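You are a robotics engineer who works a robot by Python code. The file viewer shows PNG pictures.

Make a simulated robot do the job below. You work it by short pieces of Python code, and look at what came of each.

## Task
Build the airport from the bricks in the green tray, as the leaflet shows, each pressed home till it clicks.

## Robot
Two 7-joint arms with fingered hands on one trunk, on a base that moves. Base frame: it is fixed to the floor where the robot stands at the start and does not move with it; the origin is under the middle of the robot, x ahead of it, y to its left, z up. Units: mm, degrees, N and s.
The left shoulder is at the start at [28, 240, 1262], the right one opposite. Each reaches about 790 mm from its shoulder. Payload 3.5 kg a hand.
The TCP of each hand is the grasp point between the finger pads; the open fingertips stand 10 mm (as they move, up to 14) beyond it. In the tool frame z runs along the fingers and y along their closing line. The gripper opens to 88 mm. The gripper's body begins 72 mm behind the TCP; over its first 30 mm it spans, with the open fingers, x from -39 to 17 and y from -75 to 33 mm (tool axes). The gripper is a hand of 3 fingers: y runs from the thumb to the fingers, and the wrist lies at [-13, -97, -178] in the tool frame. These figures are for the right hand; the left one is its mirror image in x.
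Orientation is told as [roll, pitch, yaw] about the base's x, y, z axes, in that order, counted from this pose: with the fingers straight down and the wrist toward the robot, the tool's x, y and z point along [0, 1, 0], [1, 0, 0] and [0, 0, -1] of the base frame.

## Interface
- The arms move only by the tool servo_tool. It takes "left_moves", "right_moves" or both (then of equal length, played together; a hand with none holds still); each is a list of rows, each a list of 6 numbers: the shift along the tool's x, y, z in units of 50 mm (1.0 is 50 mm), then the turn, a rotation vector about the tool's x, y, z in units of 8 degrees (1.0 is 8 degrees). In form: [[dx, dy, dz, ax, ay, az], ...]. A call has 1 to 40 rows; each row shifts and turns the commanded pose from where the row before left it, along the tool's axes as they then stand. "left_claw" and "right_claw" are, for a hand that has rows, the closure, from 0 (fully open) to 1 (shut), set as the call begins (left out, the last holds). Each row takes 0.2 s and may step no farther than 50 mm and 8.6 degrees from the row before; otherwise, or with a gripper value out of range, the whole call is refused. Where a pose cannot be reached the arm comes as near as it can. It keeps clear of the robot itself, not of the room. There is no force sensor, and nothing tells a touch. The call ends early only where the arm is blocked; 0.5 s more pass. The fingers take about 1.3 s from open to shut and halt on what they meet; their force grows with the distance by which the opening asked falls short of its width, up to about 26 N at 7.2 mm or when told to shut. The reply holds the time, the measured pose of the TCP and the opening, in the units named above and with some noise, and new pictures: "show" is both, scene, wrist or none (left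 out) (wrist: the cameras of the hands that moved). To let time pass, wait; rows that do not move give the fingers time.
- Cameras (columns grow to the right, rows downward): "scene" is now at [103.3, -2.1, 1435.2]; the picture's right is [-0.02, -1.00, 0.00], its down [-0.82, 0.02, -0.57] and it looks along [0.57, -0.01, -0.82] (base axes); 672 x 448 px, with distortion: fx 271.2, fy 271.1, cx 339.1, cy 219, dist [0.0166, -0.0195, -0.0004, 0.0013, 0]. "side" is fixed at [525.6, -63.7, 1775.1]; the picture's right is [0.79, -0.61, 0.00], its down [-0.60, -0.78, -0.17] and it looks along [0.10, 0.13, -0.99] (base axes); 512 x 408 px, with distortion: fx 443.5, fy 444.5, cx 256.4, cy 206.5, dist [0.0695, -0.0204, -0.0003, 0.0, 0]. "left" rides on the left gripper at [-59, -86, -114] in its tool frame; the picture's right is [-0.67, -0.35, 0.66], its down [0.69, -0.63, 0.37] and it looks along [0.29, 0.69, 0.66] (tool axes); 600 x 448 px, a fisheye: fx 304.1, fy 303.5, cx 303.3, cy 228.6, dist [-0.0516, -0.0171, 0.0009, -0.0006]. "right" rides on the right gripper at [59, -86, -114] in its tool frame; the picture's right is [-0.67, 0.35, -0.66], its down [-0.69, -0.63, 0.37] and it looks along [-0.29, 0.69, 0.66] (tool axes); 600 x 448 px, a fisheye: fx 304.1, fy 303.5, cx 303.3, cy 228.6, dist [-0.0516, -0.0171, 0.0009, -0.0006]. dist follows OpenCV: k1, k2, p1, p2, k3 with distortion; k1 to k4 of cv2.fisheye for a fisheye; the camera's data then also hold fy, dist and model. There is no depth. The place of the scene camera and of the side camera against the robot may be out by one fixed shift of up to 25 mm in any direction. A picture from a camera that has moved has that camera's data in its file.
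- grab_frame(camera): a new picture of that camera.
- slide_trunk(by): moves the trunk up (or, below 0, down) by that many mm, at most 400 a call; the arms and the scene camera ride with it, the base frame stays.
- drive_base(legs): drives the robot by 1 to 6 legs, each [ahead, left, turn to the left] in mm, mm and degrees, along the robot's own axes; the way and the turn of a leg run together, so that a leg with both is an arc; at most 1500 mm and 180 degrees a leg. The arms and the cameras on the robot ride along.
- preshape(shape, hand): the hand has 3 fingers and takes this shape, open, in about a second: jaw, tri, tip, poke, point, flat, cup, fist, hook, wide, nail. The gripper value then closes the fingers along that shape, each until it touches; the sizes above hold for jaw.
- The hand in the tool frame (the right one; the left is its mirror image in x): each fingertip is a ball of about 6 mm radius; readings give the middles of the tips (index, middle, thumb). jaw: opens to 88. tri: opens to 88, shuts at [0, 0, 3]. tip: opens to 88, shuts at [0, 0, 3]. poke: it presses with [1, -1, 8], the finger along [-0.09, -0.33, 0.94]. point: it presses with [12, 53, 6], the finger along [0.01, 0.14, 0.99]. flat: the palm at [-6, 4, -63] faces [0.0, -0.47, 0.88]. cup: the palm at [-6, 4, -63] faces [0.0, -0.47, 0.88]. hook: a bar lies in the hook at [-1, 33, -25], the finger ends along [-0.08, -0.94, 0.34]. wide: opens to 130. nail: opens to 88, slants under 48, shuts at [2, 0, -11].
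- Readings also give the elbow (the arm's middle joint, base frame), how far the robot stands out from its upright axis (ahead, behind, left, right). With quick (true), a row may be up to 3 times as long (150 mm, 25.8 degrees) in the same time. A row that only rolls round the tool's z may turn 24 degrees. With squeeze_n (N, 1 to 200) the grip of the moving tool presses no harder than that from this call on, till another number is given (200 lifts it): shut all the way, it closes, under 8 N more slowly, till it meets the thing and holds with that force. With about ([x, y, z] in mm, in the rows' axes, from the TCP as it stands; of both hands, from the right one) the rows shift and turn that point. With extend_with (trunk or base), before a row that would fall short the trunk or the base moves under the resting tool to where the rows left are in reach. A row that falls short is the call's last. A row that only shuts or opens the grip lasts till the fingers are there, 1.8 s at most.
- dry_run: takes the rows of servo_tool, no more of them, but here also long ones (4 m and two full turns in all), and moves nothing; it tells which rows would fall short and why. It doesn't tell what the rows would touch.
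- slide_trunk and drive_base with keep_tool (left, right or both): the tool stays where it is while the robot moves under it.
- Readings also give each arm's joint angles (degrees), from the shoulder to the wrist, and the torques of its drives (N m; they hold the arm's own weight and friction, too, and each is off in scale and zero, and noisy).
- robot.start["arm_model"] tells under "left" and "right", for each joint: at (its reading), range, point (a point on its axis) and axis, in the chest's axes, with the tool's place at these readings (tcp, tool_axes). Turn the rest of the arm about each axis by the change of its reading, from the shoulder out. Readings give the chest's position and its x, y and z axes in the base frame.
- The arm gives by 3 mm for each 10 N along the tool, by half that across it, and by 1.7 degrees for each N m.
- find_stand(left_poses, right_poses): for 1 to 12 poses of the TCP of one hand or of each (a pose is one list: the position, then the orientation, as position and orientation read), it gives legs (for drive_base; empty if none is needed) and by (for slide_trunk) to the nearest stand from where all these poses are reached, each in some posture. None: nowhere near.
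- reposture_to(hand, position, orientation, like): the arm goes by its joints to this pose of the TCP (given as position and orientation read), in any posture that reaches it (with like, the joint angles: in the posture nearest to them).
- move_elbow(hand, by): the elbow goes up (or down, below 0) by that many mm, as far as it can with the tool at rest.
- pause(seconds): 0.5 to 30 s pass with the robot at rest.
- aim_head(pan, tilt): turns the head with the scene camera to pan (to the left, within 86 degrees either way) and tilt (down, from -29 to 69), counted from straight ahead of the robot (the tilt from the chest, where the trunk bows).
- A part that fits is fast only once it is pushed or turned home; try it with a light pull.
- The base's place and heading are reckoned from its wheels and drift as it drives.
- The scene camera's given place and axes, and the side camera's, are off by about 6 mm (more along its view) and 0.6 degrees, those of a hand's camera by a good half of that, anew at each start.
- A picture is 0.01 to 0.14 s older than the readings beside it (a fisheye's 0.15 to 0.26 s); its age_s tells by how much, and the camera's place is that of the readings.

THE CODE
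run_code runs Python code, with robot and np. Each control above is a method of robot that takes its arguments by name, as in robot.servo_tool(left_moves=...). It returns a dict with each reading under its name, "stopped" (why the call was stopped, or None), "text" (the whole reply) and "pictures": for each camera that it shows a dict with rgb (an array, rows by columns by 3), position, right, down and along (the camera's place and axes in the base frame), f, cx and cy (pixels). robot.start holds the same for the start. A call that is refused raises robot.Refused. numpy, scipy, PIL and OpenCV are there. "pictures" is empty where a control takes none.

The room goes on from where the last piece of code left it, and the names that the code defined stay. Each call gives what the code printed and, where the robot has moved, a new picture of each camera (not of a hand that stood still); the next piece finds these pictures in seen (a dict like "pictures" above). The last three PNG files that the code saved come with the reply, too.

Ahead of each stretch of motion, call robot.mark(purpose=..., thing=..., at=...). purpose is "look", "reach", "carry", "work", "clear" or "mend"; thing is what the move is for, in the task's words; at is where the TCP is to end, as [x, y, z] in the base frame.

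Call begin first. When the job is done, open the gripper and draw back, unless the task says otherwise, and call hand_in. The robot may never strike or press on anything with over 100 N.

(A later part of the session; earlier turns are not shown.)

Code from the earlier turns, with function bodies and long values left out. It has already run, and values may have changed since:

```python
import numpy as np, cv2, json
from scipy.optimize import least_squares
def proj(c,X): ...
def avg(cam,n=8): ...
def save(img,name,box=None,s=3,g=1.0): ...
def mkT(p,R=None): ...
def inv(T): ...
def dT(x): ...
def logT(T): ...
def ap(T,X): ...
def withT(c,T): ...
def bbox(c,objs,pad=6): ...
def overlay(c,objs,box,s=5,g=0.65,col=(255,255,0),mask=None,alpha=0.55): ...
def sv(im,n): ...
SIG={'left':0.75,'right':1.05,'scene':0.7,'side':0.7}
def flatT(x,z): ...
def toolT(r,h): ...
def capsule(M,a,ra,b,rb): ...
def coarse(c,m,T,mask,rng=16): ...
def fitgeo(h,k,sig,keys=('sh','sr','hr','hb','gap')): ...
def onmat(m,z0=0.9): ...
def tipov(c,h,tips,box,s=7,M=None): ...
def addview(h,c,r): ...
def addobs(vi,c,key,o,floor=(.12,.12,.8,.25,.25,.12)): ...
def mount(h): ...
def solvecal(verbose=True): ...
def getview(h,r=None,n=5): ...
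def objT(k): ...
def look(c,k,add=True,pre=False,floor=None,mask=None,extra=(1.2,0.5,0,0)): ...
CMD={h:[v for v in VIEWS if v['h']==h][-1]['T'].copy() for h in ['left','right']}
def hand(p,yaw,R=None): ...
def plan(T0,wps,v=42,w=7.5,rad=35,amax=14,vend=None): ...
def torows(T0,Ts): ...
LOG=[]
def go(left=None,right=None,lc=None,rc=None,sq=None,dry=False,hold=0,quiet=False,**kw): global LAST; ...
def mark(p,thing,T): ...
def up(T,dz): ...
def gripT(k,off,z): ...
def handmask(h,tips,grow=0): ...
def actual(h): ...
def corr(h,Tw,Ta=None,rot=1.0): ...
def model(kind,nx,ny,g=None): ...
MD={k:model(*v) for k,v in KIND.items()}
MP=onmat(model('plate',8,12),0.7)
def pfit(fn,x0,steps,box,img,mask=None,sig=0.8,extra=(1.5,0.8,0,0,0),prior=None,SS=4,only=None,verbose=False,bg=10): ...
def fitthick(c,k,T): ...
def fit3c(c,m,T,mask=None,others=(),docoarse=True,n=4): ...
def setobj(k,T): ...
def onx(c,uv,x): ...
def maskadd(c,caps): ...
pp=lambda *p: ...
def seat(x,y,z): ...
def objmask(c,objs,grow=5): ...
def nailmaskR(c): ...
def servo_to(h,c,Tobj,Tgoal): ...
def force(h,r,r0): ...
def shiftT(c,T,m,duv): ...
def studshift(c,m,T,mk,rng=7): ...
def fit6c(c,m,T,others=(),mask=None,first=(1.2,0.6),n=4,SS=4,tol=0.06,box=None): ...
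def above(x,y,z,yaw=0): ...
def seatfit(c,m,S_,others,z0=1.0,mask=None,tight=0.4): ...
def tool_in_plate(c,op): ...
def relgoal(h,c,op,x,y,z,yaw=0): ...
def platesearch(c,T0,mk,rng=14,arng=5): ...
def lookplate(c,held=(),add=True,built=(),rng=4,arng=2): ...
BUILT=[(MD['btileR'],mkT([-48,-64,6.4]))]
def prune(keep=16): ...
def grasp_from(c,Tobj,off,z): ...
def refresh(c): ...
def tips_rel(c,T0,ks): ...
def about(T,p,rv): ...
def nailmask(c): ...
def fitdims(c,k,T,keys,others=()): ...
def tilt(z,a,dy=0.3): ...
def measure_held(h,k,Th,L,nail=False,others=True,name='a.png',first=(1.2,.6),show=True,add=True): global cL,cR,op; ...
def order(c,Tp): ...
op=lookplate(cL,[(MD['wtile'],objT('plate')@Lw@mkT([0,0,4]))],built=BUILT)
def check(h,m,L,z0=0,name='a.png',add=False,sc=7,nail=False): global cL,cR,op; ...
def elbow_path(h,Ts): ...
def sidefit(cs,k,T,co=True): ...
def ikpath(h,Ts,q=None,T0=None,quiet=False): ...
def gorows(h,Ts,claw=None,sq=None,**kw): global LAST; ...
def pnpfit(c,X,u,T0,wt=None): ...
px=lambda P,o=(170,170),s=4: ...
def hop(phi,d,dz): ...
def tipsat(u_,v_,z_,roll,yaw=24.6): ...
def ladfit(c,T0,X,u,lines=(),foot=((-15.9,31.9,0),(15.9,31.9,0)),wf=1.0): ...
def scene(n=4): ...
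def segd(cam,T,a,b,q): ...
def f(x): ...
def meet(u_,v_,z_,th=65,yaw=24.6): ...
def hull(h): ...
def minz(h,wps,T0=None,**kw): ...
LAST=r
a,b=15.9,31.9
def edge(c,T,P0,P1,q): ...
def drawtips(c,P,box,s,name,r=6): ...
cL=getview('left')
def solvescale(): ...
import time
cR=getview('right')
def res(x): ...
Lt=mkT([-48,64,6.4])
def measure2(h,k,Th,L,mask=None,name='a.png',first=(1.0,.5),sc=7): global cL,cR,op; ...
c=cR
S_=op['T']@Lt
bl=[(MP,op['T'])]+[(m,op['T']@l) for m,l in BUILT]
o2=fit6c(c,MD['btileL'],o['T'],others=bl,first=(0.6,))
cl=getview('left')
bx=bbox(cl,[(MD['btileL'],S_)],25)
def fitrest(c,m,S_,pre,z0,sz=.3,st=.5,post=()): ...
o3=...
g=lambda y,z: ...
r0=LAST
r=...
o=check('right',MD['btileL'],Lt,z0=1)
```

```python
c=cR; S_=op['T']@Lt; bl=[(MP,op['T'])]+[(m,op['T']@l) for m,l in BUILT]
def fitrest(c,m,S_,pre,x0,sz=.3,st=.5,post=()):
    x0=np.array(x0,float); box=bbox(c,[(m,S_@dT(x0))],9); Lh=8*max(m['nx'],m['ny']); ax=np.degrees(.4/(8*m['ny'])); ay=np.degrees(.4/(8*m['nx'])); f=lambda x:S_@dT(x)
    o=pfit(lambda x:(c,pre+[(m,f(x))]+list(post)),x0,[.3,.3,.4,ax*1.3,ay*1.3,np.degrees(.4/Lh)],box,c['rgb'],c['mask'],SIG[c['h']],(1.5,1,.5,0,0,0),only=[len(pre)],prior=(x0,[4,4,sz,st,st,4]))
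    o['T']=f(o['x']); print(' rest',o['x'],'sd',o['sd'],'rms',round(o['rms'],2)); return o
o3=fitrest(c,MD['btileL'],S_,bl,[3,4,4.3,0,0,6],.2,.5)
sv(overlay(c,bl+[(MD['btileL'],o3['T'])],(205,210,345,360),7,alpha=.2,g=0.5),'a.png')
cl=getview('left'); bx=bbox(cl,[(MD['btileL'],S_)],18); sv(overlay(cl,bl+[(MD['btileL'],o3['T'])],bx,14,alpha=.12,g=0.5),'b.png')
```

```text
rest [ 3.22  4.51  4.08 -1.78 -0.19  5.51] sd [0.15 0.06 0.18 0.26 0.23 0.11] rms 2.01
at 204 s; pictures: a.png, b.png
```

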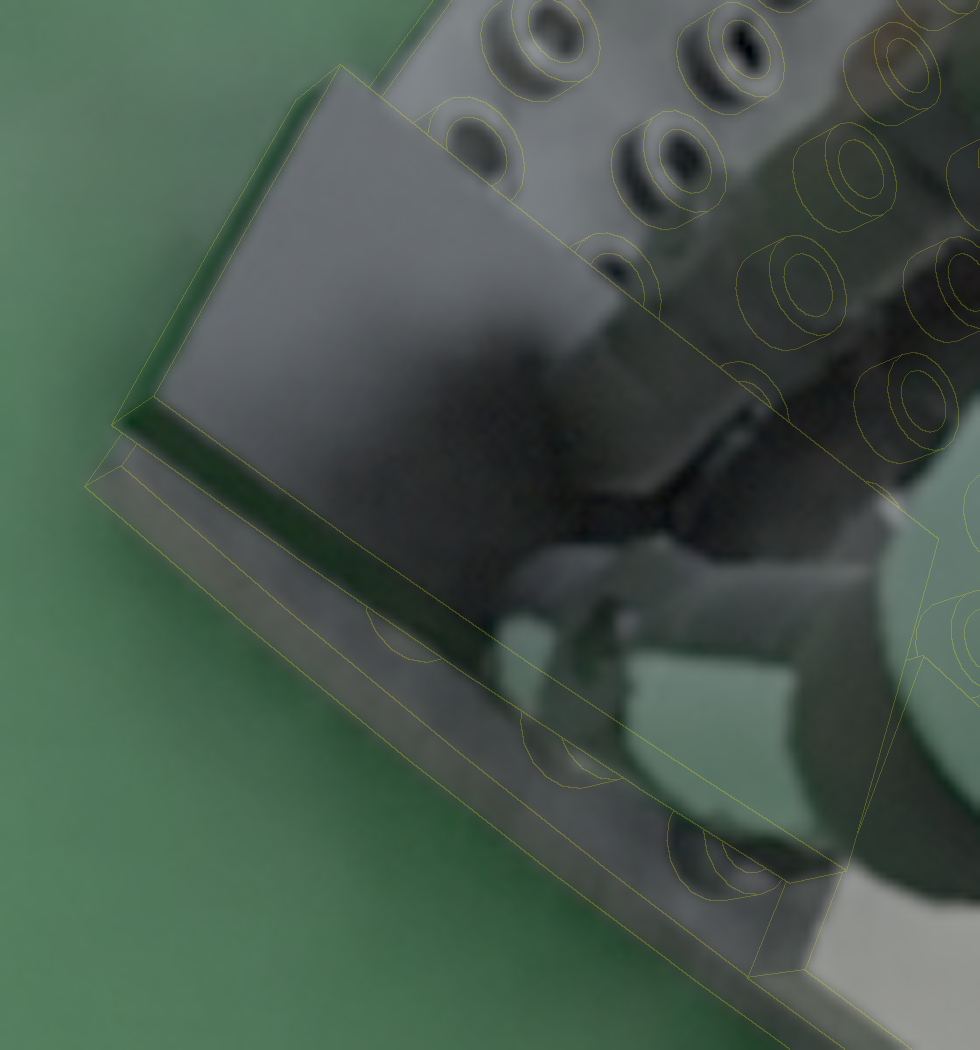

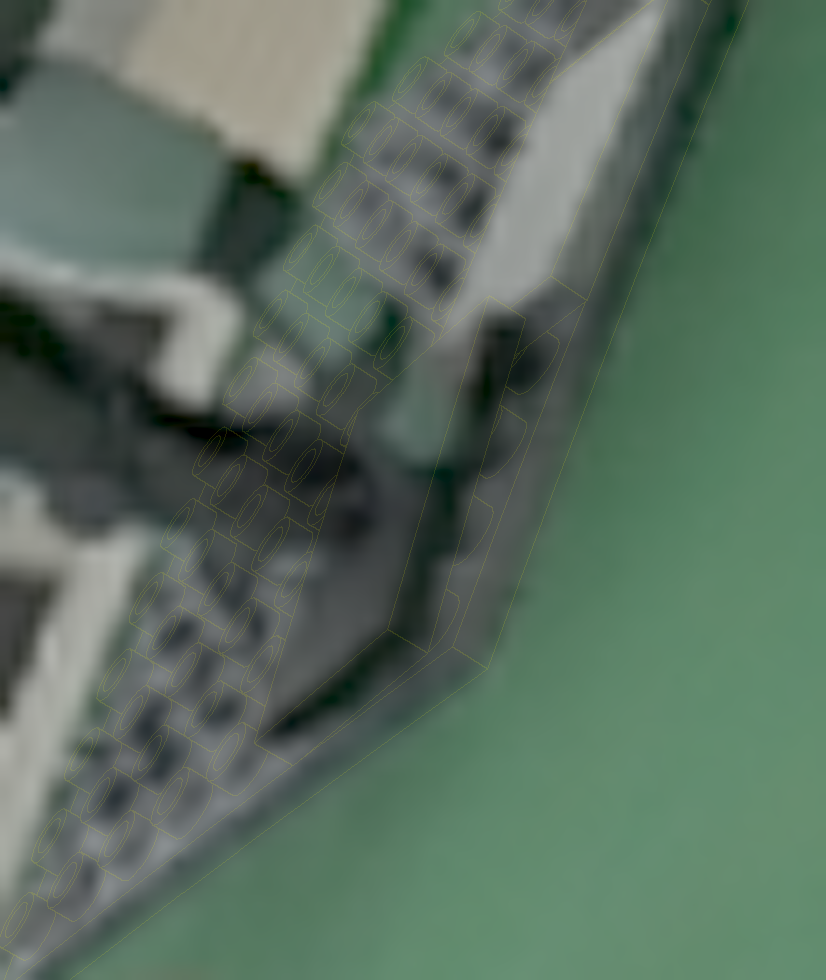

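```python
Gq=CMD['right']; G=up(Gq,14)
mark('mend','black tile',G)
r=gorows('right',[up(Gq,4),up(Gq,9),up(Gq,13),G,G])
print(force('right',r,r0))
def look_rest(h,k,L,x0,sz=.3,st=.7,box=(205,210,345,360),s=7):
    global op,cR,cL
    c=getview(h); c['mask']=handmask(h,LAST[h+'_fingertips'],1); m=MD[k]
    op=lookplate(c,[(m,objT('plate')@L@dT(np.array(x0,float)))],built=BUILT,add=False); S_=op['T']@L
    print(' tips rel seat',ap(inv(S_)@c['tool'],LAST[h+'_fingertips']).ravel(),'tool',logT(inv(S_)@c['tool']@inv(hand([0,0,0],0))))
    bl=[(MP,op['T'])]+[(mm,op['T']@l) for mm,l in order(c,op['T'])]
    o=fitrest(c,m,S_,bl,x0,sz,st)
    sv(overlay(c,bl+[(m,o['T'])],box or bbox(c,[(m,S_)],26),s,alpha=.2,g=0.5),'a.png')
    if h=='right': cR=c
    else: cL=c
    return c,o,S_
c,o3,S_=look_rest('right','btileL',Lt,[3.2,4.5,4.3,0,0,5.5])
```

```text
right t 205.4 stop None pos [805.4, 28.0, 790.0] err [-0.99 -0.83  6.51] w 8.2 tips [[5.0, 9.0, 2.8], [-9.1, 10.0, 3.2], [-0.9, -11.2, 3.5]] tq [8.88, -1.18, -0.05, 2.44, 0.76, -0.01, -0.05]
[ 0.68 -0.93  6.79]
 plate search [1.5 2.  0. ] [874.52 -13.96 766.34  -0.11  -0.03  21.03] rms 3.84
 tips rel seat [  7.77   5.24  14.68   8.88  -8.85  14.24 -12.38  -0.82  13.94] tool [-1.19  0.16 17.46  0.16 -0.07  0.44]
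 rest [ 0.86  5.41  4.33 -0.44  0.21  6.73] sd [0.22 0.12 0.27 0.4  0.43 0.28] rms 3.36
at 206 s; pictures: scene, side, a.png
```

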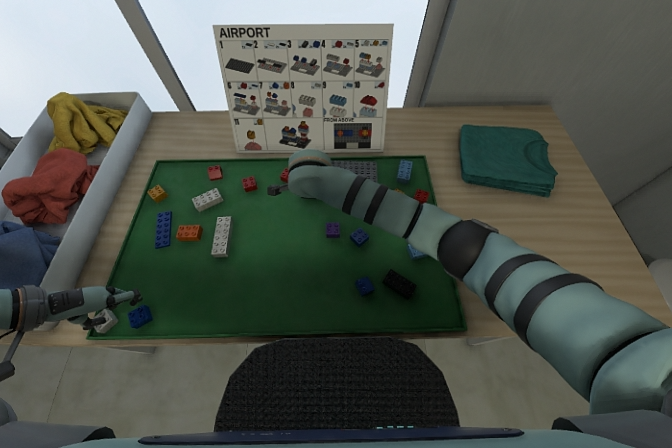

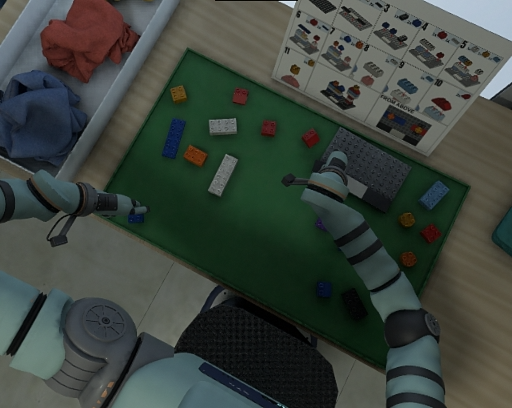

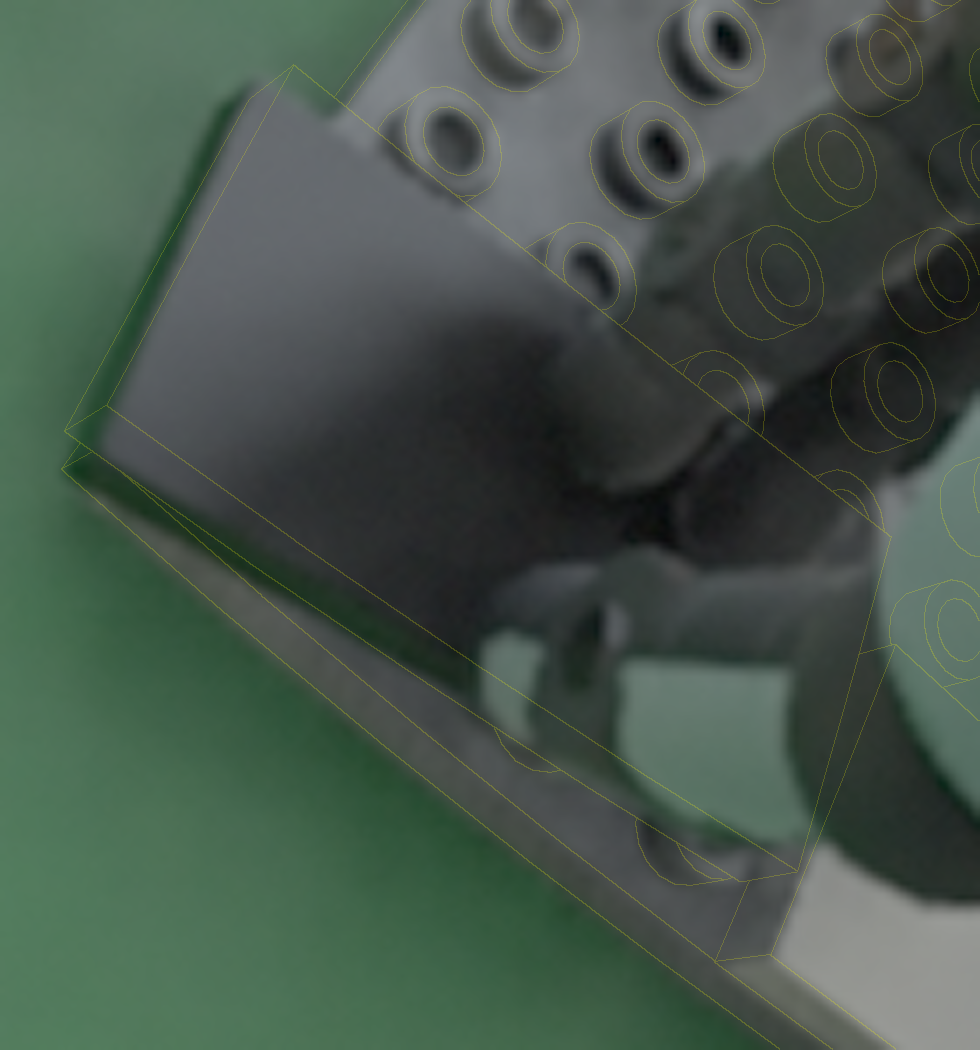

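```python
Gq=CMD['right']; G=up(Gq,13)
mark('mend','black tile',G)
r=gorows('right',[up(Gq,5),up(Gq,11),G,G])
print(force('right',r,r0))
for h,T,rr in LOG:
    if h=='right' and rr[h+'_position'][2]<790:
        print(rr['time_s'],np.round(rr[h+'_position'],1),'cmd z',round(T[2,3],1),'err',round(rr[h+'_position'][2]-T[2,3],1),'w',rr[h+'_width'],'tipz',np.array(rr[h+'_fingertips'])[:,2],'tq',rr[h+'_joint torques'][0],rr[h+'_joint torques'][3])
c,o3,S_=look_rest('right','btileL',Lt,[0,6,4.3,0,0,12])
```

```text
right t 206.8 stop None pos [803.1, 26.7, 797.4] err [-3.29 -2.13  0.91] w 7.3 tips [[5.0, 9.0, 2.8], [-8.4, 9.0, 2.6], [-0.9, -11.2, 3.5]] tq [12.6, -1.4, 0.96, 3.79, -0.21, -0.13, -0.06]
[-0.73 -0.33  0.22]
12.7 [ 802.4 -171.2  776.2] cmd z 773.9 err 2.3 w 47.5 tipz [3.6 3.6 2.9] tq 9.7 5.04
13.1 [ 802.4 -171.5  775.8] cmd z 772.0 err 3.8 w 47.4 tipz [3.6 3.6 2.9] tq 7.33 3.4
13.8 [ 802.3 -171.5  776. ] cmd z 772.0 err 4.0 w 33.9 tipz [3.7 2.7 3.4] tq 7.02 2.98
14.7 [ 799.4 -170.4  778.7] cmd z 773.3 err 5.4 w 9.2 tipz [4.8 4.7 3.8] tq 6.06 2.38
18.0 [ 796.4 -183.6  786. ] cmd z 783.6 err 2.4 w 42.7 tipz [-11.3 -39.4 -11.4] tq 8.83 5.07
19.5 [ 783.4 -186.7  762.3] cmd z 758.5 err 3.8 w 41.8 tipz [-11.1 -39.4 -10.8] tq 6.87 4.02
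20.2 [ 783.3 -186.9  761.8] cmd z 758.5 err 3.3 w 31.6 tipz [-10.9 -39.4 -10.9] tq 7.29 4.21
26.0 [863.6 -66.5 788.3] cmd z 785.6 err 2.7 w 0.0 tipz [-10.4 -48.  -11.8] tq 11.42 4.92
27.1 [866.  -65.7 780.7] cmd z 777.6 err 3.1 w 0.0 tipz [-10.4 -48.  -11.8] tq 11.17 4.96
28.1 [865.2 -64.3 772.7] cmd z 770.1 err 2.6 w 0.0 tipz [-12.1 -48.  -13.6] tq 8.11 2.56
29.2 [865.2 -66.5 775.1] cmd z 771.6 err 3.5 w 34.7 tipz [-11.5 -39.6 -12.1] tq 9.67 3.18
34.2 [860.1 -82.  788.7] cmd z 783.3 err 5.4 w 19.3 tipz [4.1 3.5 3.2] tq 8.09 2.58
35.8 [859.4 -82.1 789.3] cmd z 785.3 err 4.0 w 29.7 tipz [3.1 3.3 1.5] tq 9.72 3.62
40.3 [854.  -93.2 782.9] cmd z 779.4 err 3.5 w 0.0 tipz [ -9.1  -3.4 -10.3] tq 9.22 3.69
51.8 [850.8 -93.7 786.4] cmd z 779.6 err 6.8 w 7.9 tipz [3.6 2.8 1.7] tq 3.48 -0.05
52.6 [850.6 -92.7 785.8] cmd z 774.6 err 11.2 w 8.0 tipz [3.6 2.7 2.6] tq -0.42 -2.63
57.1 [850.7 -92.8 785.4] cmd z 771.1 err 14.3 w 8.1 tipz [3.6 2.7 3.2] tq -3.32 -4.45
199.3 [797.1  47.4 787.8] cmd z 785.7 err 2.1 w 24.8 tipz [3.  2.7 3.6] tq 12.2 4.27
199.8 [798.3  48.8 786.7] cmd z 784.8 err 1.9 w 24.8 tipz [3.  2.7 3.6] tq 12.79 4.27
203.8 [805.7  29.4 786.7] cmd z 769.5 err 17.2 w 8.2 tipz [2.9 3.5 2.6] tq -3.95 -4.95
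 PLATE MOVED [ 1.21  2.4  -0.57 -0.1  -0.06 -0.11]
 plate search [0.5 3.  0. ] [874.41 -13.53 765.49  -0.08  -0.07  21.16] rms 4.09
 tips rel seat [  6.33   4.95  23.93   6.43  -8.45  24.11 -13.83  -1.09  23.29] tool [-2.62 -0.12 26.75  0.11  0.18  0.42]
 rest [-2.1   8.29  4.72 -0.86 -1.86 20.59] sd [0.16 0.09 0.24 0.46 0.53 0.26] rms 1.64
at 207 s; pictures: scene, right, side, a.png
```

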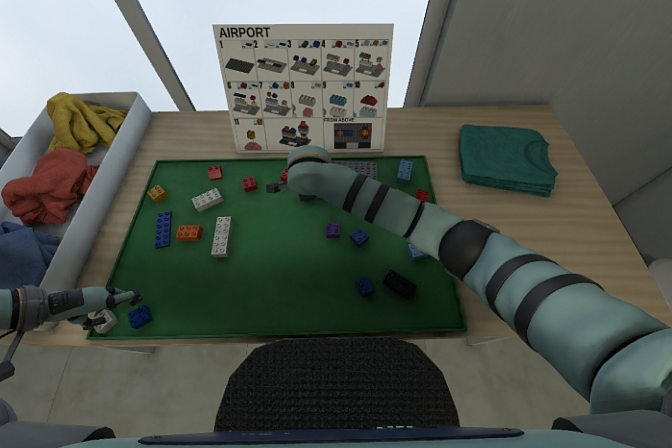

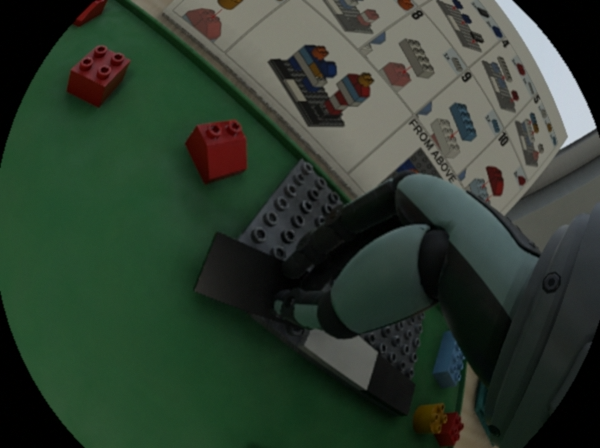

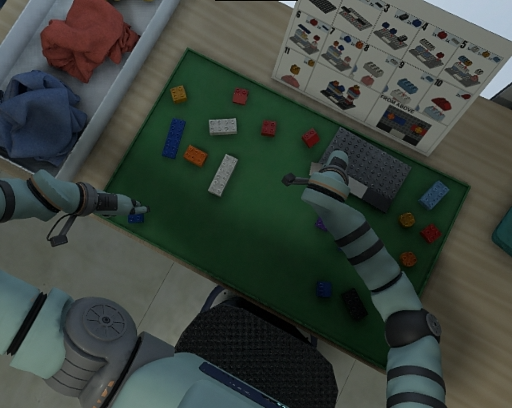

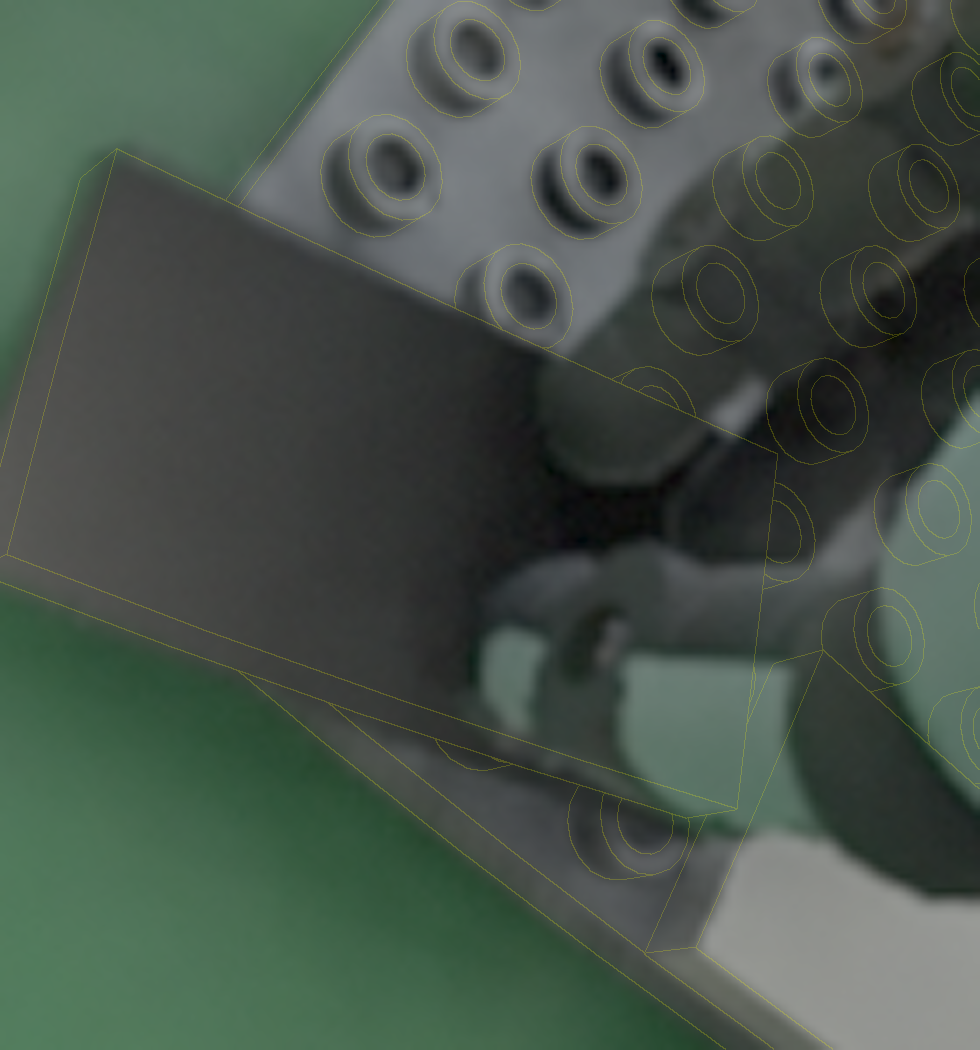

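```python
bl=[(MP,op['T'])]+[(m,op['T']@l) for m,l in BUILT]
o2=fit6c(c,MD['btileL'],o3['T'],others=bl,first=(0.6,)); print(logT(inv(S_)@o2['T']),o2['sd'],o2['rms'])
c2=getview('right'); print(np.abs(c2['rgb'][220:340,190:290].astype(float)-c['rgb'][220:340,190:290]).mean())
sv(overlay(c2,bl+[(MD['btileL'],o2['T'])],(185,215,335,350),7,alpha=.2,g=0.5),'a.png')
cl=getview('left'); cl['mask'][:]=True
ol=fit6c(cl,MP,op['T'],mask=objmask(cl,[(MD['btileL'],o2['T'])]+bl[1:],3)&(np.mgrid[:448,:600][1]>188),first=(0.8,)); print(logT(inv(op['T'])@ol['T']))
Tl=ol['T']@inv(op['T'])
bx=bbox(cl,[(MD['btileL'],S_)],18); sv(overlay(cl,[(m,Tl@T) for m,T in bl+[(MD['btileL'],o2['T'])]],bx,14,alpha=.12,g=0.5),'b.png')
```

```text
[ -3.52   9.25   6.11  -4.05 -10.33  18.54] [0.09 0.08 0.41 0.5  0.77 0.28] 1.4233496257054405
5.26054999949245
[-5.28  1.76  8.97 -4.85 -1.3  -0.27]
at 212 s; pictures: a.png, b.png
```

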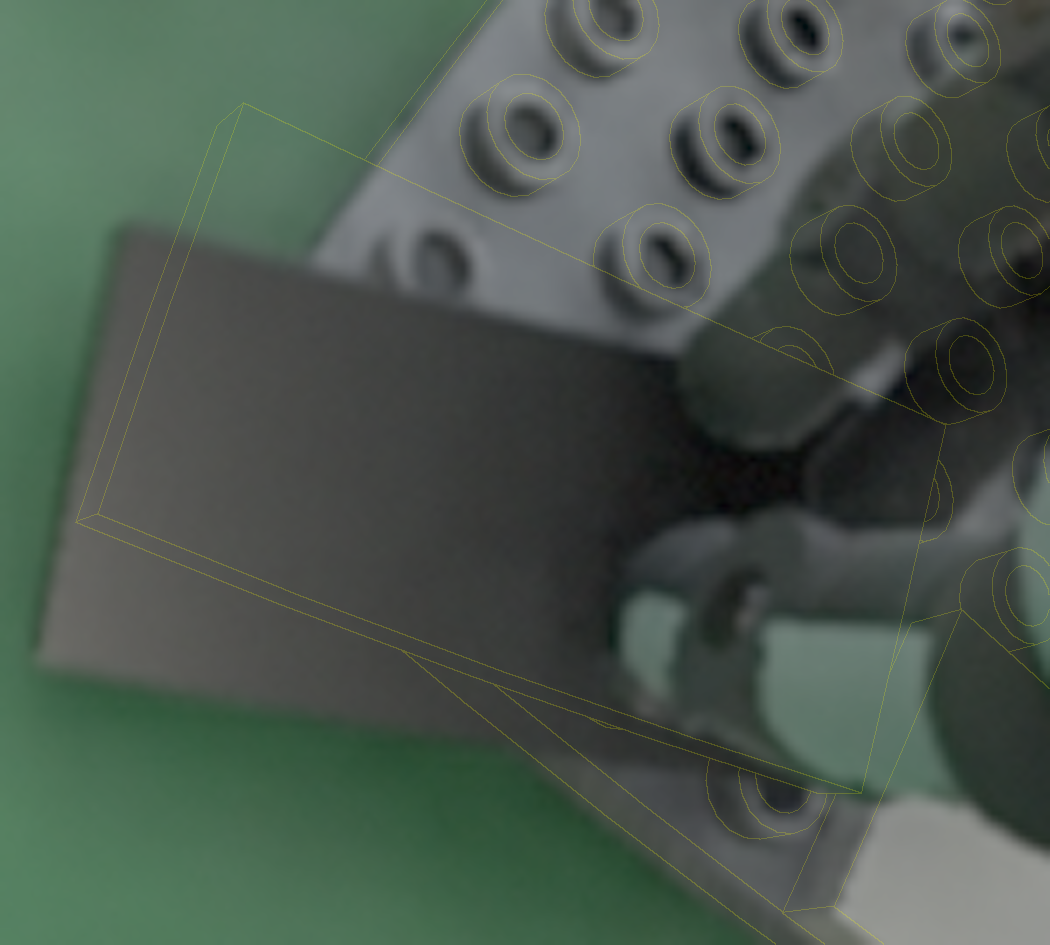

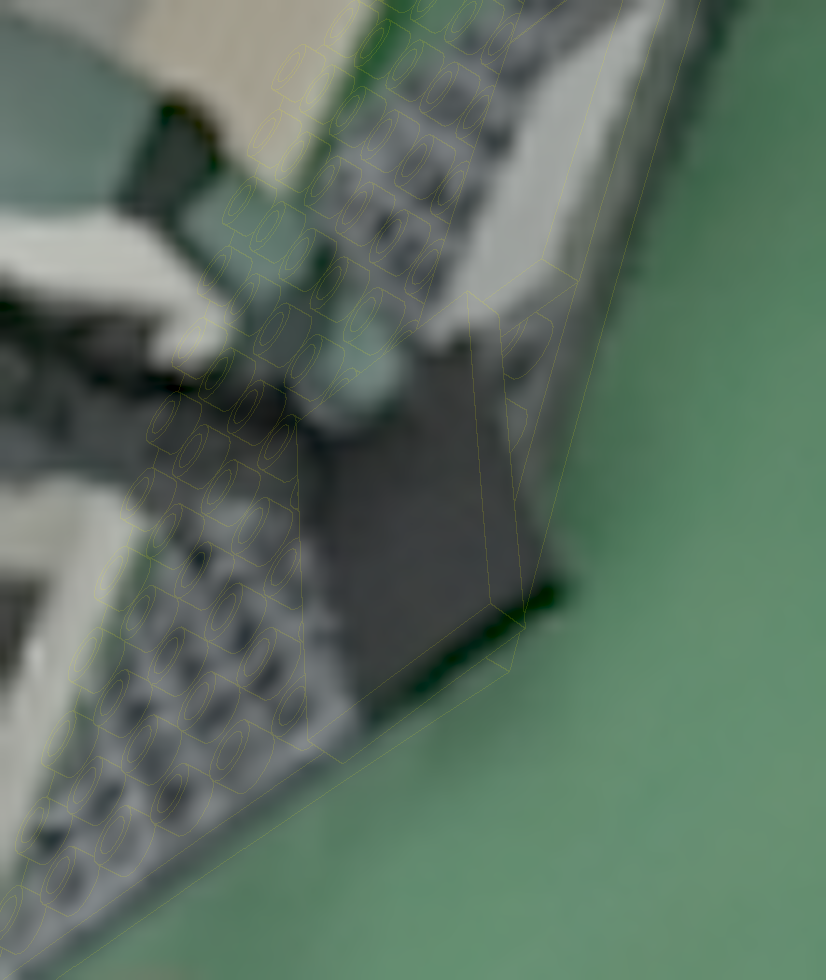

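```python
ims=[]
for i in range(3):
    p=robot.grab_frame(camera='right'); ims.append(p['pictures']['right']['rgb'][190:370,150:350]); print(p.get('time_s'))
    time.sleep(0.5)
save(np.hstack(ims),'a.png',None,2.4,0.5)
cl=avg('left',3); save(cl['rgb'],'b.png',(160,90,250,190),10,0.5)
```

```text
None
None
None
at 212 s; pictures: a.png, b.png
```

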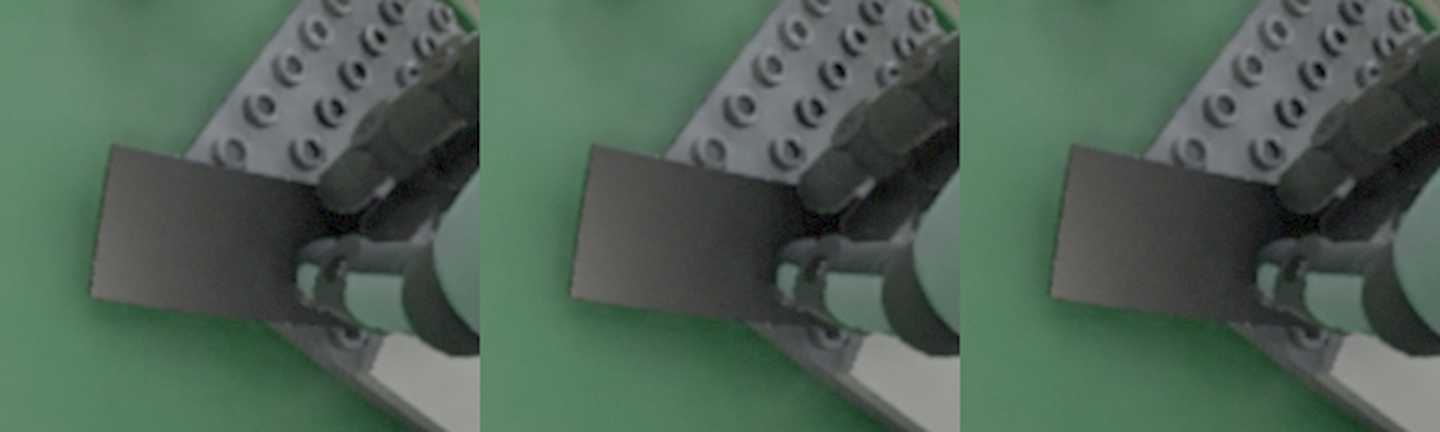

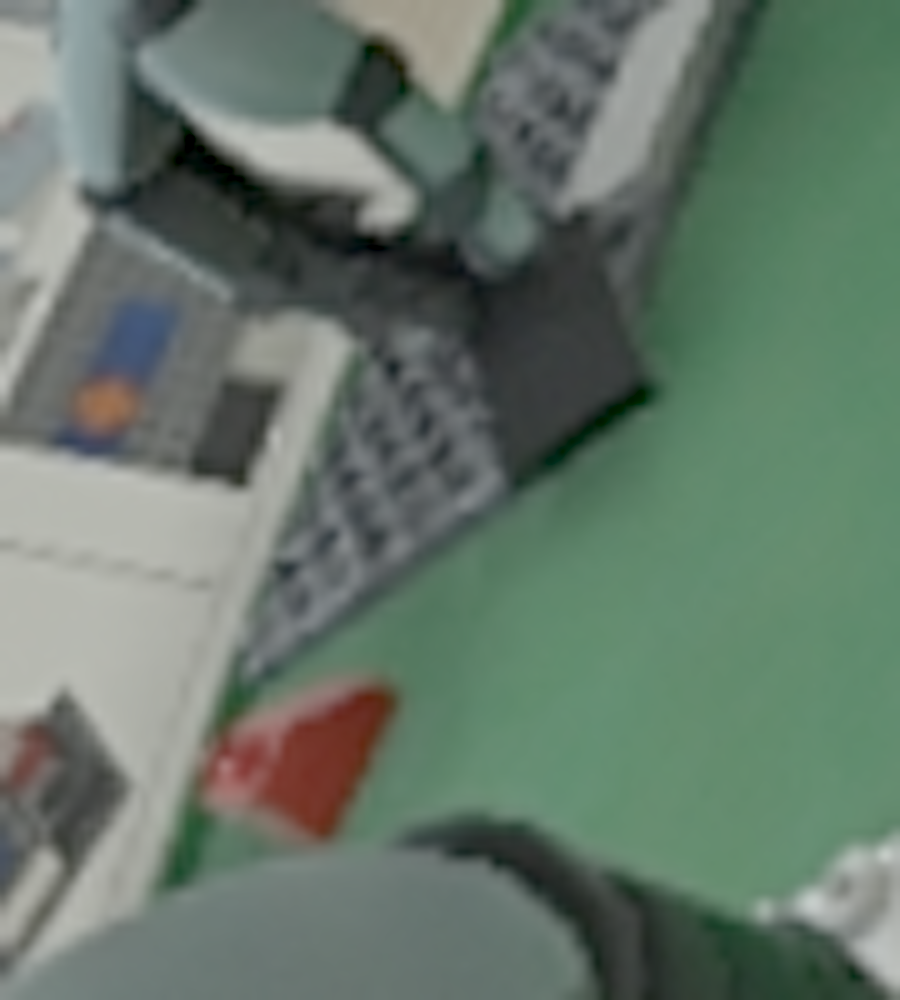

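```python
c=getview('right'); c['mask']=handmask('right',LAST['right_fingertips'],1)
T0=S_@dT(np.array([-8,13,5,0,-8,32.]))
op=lookplate(c,[(MD['btileL'],T0)],built=BUILT,add=False); S_=op['T']@Lt; bl=[(MP,op['T'])]+[(m,op['T']@l) for m,l in BUILT]
cl=getview('left')
uR=px([(113,145),(93,297)],(150,190),2.4); XR=np.array([[a,b,6.4],[-a,b,6.4]])
uL=px([(648,378),(503,470),(595,222)],(160,90),10); XL=np.array([[-a,b,6.4],[a,b,6.4],[-a,-b,6.4]])
# left view referenced to the plate's far-left corner and the white tile
ref=ap(op['T'],np.array([[64,96,0],[-64,-32,12.8]])); print(proj(cl,ref),px([(248,682)],(160,90),10))
off=px([(248,682)],(160,90),10)[0]-proj(cl,ref)[0]
def res(x):
    T=S_@dT(x)
    return np.r_[(proj(c,ap(T,XR))-uR).ravel()/0.5,edge(c,T,[a,-32,6.4],[a,32,6.4],px([(315,184)],(150,190),2.4)[0])/0.5,edge(c,T,[-a,-32,6.4],[-a,32,6.4],px([(258,319)],(150,190),2.4)[0])/0.8,(proj(cl,ap(T,XL))+off-uL).ravel()/1.0]
s=least_squares(res,[-8,13,5,0,-8,32.]); print(s.x,s.fun.round(1))
o2=fit6c(c,MD['btileL'],S_@dT(s.x),others=bl,first=(0.6,)); print(logT(inv(S_)@o2['T']),o2['sd'],o2['rms'])
sv(overlay(c,bl+[(MD['btileL'],o2['T'])],(175,215,335,350),6,alpha=.2,g=0.5),'a.png')
sv(overlay(cl,bl+[(MD['btileL'],o2['T'])],(175,95,240,165),14,alpha=.2,g=0.5),'b.png')
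print(ap(inv(op['T'])@o2['T'],np.array([[sx*a,sy*b,0] for sx in(-1,1) for sy in (-1,1)])))
```

```text
plate search [-1.5  0.   0. ] [874.09 -13.9  765.24  -0.14  -0.07  21.1 ] rms 4.23
[[186.61 159.13]
 [233.12  85.34]] [[184.35 157.75]]
[ -7.73  11.2   -1.57  -1.73 -18.24  32.1 ] [ 0.2  0.3 -0.4  0.1  0.4 -1.4  0.  -0.9 -0.2  0.2 -0.1 -0.9]
[ -9.55  11.3    4.2   -7.26 -25.29  30.63] [0.05 0.06 0.27 0.74 0.7  0.21] 1.3685164413811823
[[-54.96  39.78  11.99]
 [-84.6   94.34  -2.66]
 [-30.49  56.26  23.86]
 [-60.13 110.82   9.2 ]]
at 212 s; pictures: a.png, b.png
```

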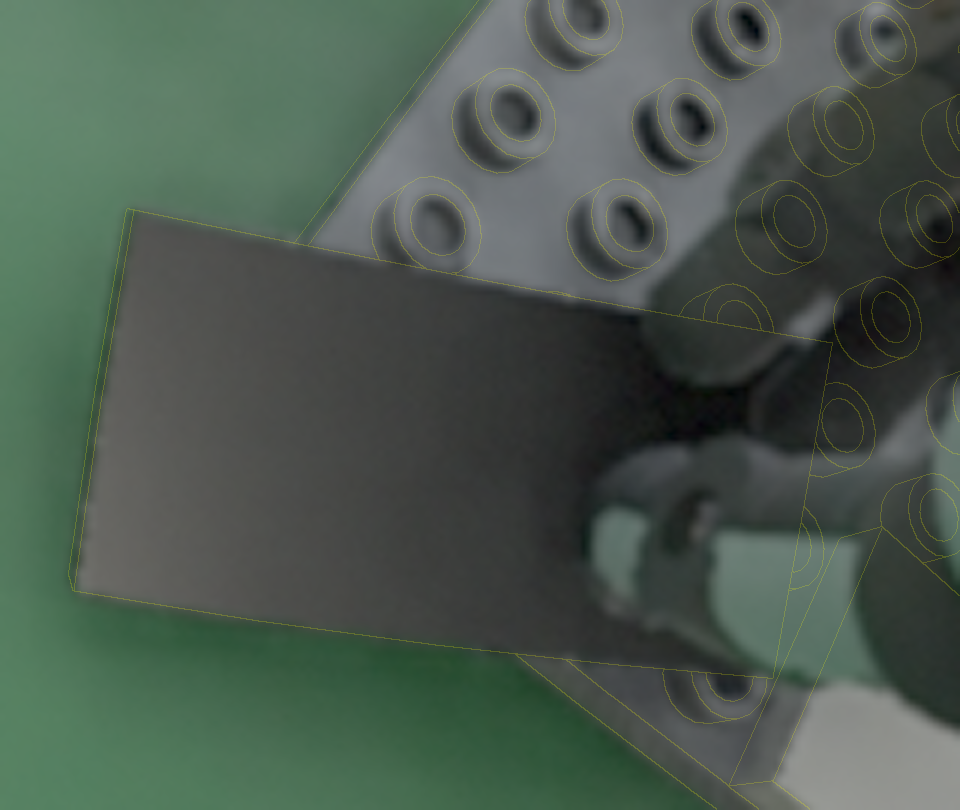

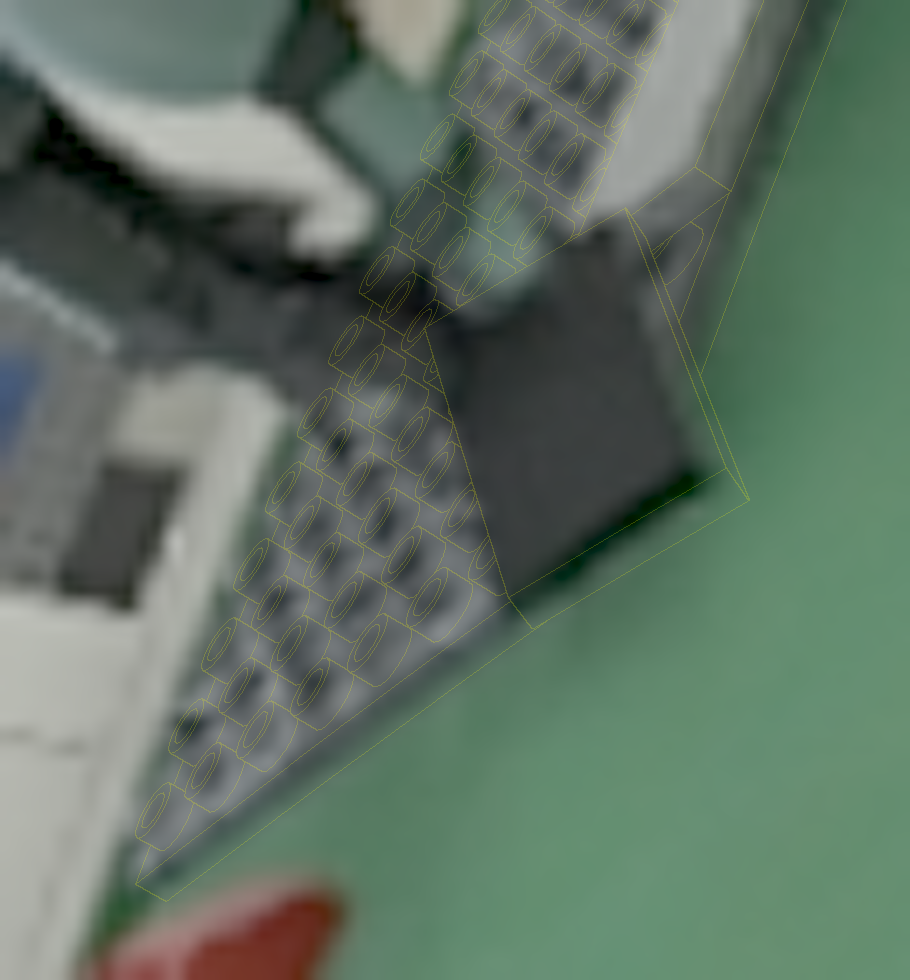

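```python
Tk=o2['T']
Gg=corr('right',Tk@hand([0,-10,8],0),Ta=c['tool']); Gh=Gg@mkT([0,0,-26])
w=[up(CMD['right'],12),Gh]; ikpath('right',w); print(minz('right',w+[Gg]))
mark('mend','black tile',Gh)
r=go(right=w,hold=1,rad=10,amax=10)
c=getview('right'); c['mask']=handmask('right',LAST['right_fingertips'],1)
op=lookplate(c,[(MD['btileL'],Tk)],built=BUILT,add=False); S_=op['T']@Lt; bl=[(MP,op['T'])]+[(m,op['T']@l) for m,l in BUILT]
o2=fit6c(c,MD['btileL'],Tk,others=bl,first=(1.5,0.8)); print(logT(inv(S_)@o2['T']),o2['sd'],o2['rms'])
sv(overlay(c,bl+[(MD['btileL'],o2['T'])],bbox(c,[(MD['btileL'],Tk)],35),6,alpha=.2,g=0.5),'a.png')
print(ap(inv(op['T'])@o2['T'],np.array([[sx*a,sy*b,0] for sx in(-1,1) for sy in (-1,1)])))
```

```text
right q [ 55.  19. -72.  90.  12. -74.  85.] e 0.1 max 0.1 elbow uvz [ 500. -629.  977.] wrist [ 579. -356.  934.]
[ 30.  31.  26.  21.  17.  13.   6.  -6. -15.]
right n 11 t 214.3 stop None pos [787.0, 24.1, 809.2] err [-2.3  -1.62  2.77] [ 0.05 -0.11  0.13] w 7.3 tips [[5.2, 9.0, 3.4], [-7.8, 10.4, 4.1], [-0.9, -11.2, 3.5]] elb [718.7, -367.3, 975.1] q [54.9, 19.7, -71.5, 91.4, 13.0, -75.3, 84.5] tq [11.63, 0.24, 1.91, 3.59, -0.25, -0.28, -0.05] chest z 1165.3
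 plate search [ 3.  -1.5 -0.5] [874.16 -13.22 766.82  -0.12   0.    21.08] rms 5.47
[-21.44  13.23   1.92  -6.53  -7.79  42.37] [0.07 0.08 0.97 0.83 0.65 0.15] 3.7212307176111183
[[ -59.91   43.07   11.82]
 [-102.21   89.85    2.17]
 [ -36.68   64.62   14.47]
 [ -78.97  111.4     4.81]]
at 214 s; pictures: scene, right, side, a.png
```

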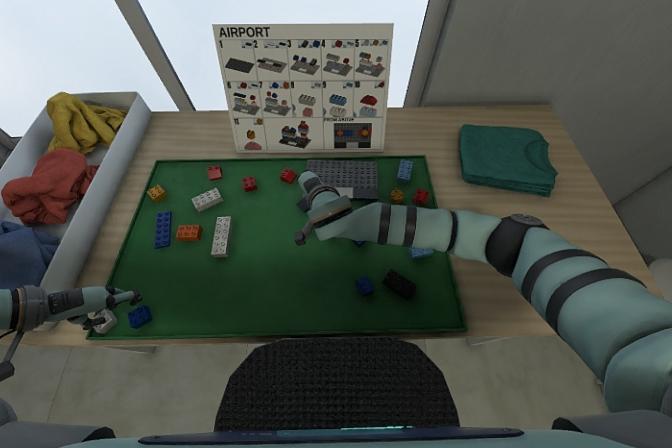

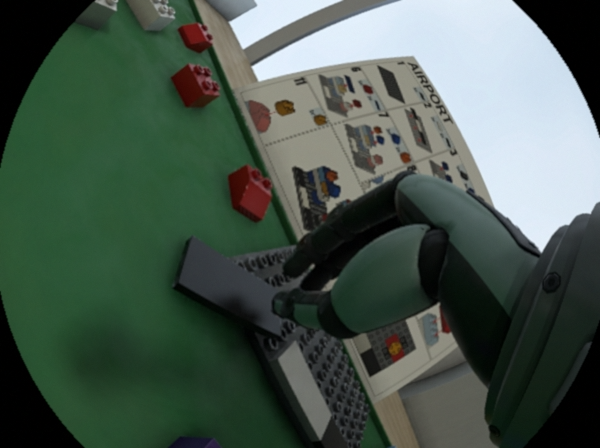

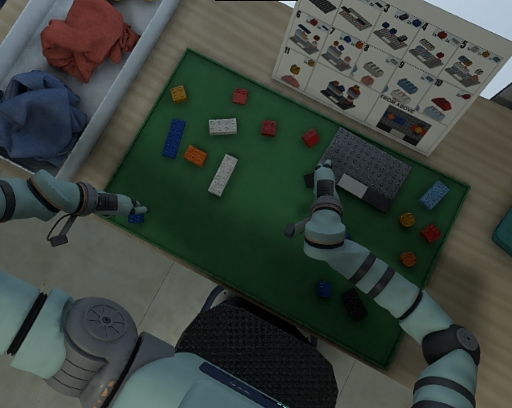

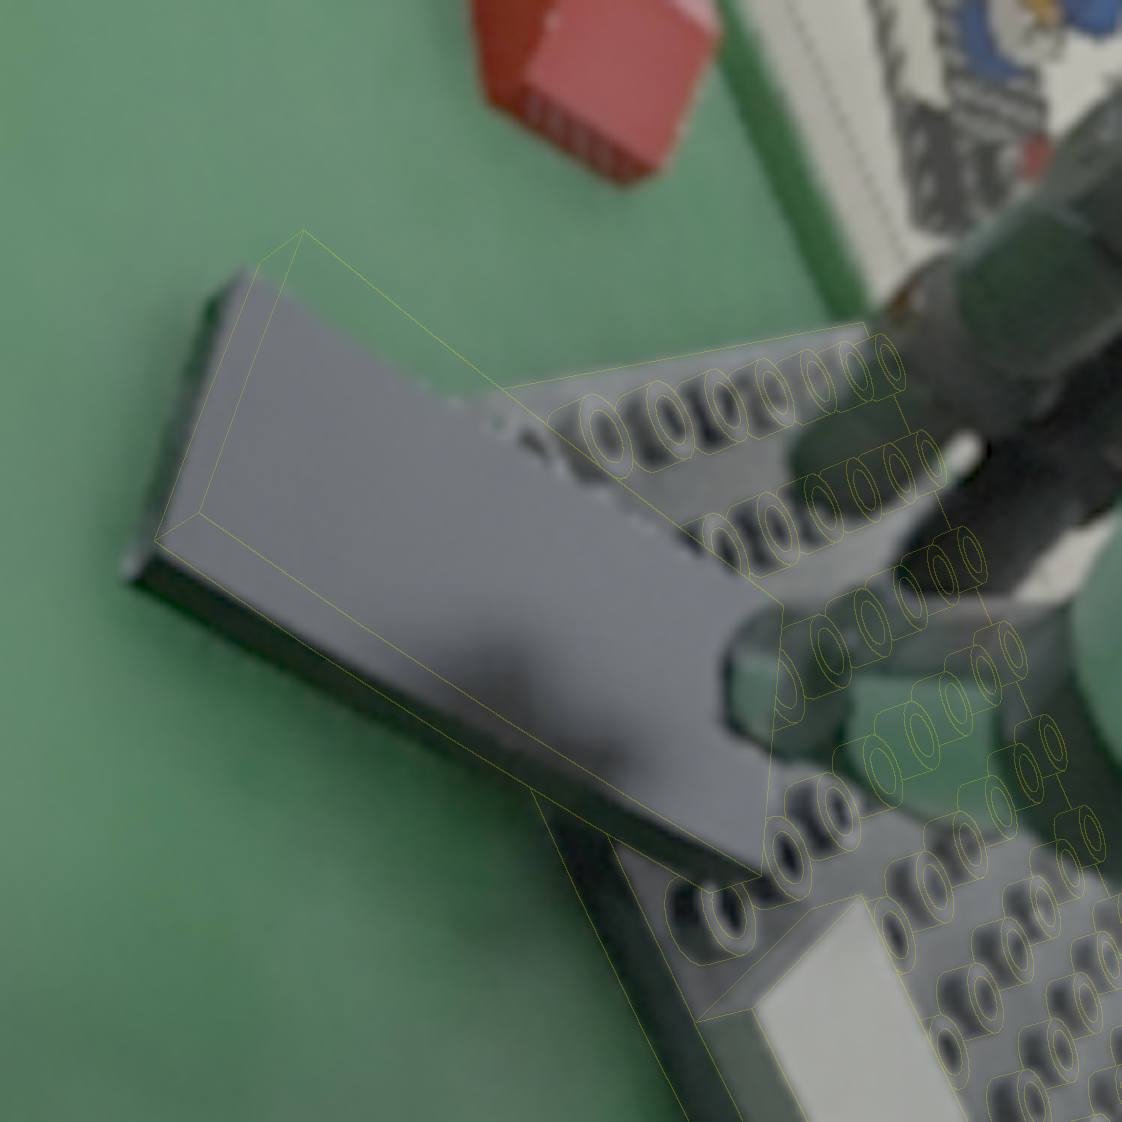

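```python
bx=bbox(c,[(MD['btileL'],Tk)],35); print(bx)
c2=getview('right'); c2['mask']=c['mask']
print('change',np.abs(c2['rgb'][230:340,170:290].astype(float)-c['rgb'][230:340,170:290]).mean())
uR=px([(248,268),(162,552),(125,582),(763,875),(705,893),(208,298)],bx[:2],6); XR=np.array([[a,b,6.4],[-a,b,6.4],[-a,b,0],[-a,-b,6.4],[-a,-b,0],[a,b,0]])
Tq=pnpfit(c,XR,uR,o2['T'],[1,1,1,1,.5,.5]); print(logT(inv(S_)@Tq))
o2=fit6c(c2,MD['btileL'],Tq,others=bl,first=(0.8,)); print(logT(inv(S_)@o2['T']),o2['sd'],o2['rms'])
sv(overlay(c2,bl+[(MD['btileL'],o2['T'])],bx,6,alpha=.2,g=0.5),'a.png')
print(ap(inv(op['T'])@o2['T'],np.array([[sx*a,sy*b,0] for sx in(-1,1) for sy in (-1,1)])))
cl=getview('left'); sv(overlay(cl,bl+[(MD['btileL'],o2['T'])],(175,95,250,165),12,alpha=.2,g=0.5),'b.png')
```

```text
[152, 191, 339, 378]
change 1.9102323331360263
res [ 0.  -0.3  0.1 -0.2 -0.2  0.3 -0.4 -0.1  0.6  0.2  0.2  0.4]
[-22.57  12.35  -0.7  -11.22  -5.71  43.97]
[-23.6   12.63   0.2  -11.76  -7.02  44.17] [0.04 0.04 0.27 0.16 0.16 0.08] 2.0814366268239657
[[ -61.29   43.18   13.34]
 [-104.55   87.76   -1.24]
 [ -38.66   65.5    14.44]
 [ -81.92  110.07   -0.14]]
at 214 s; pictures: a.png, b.png
```

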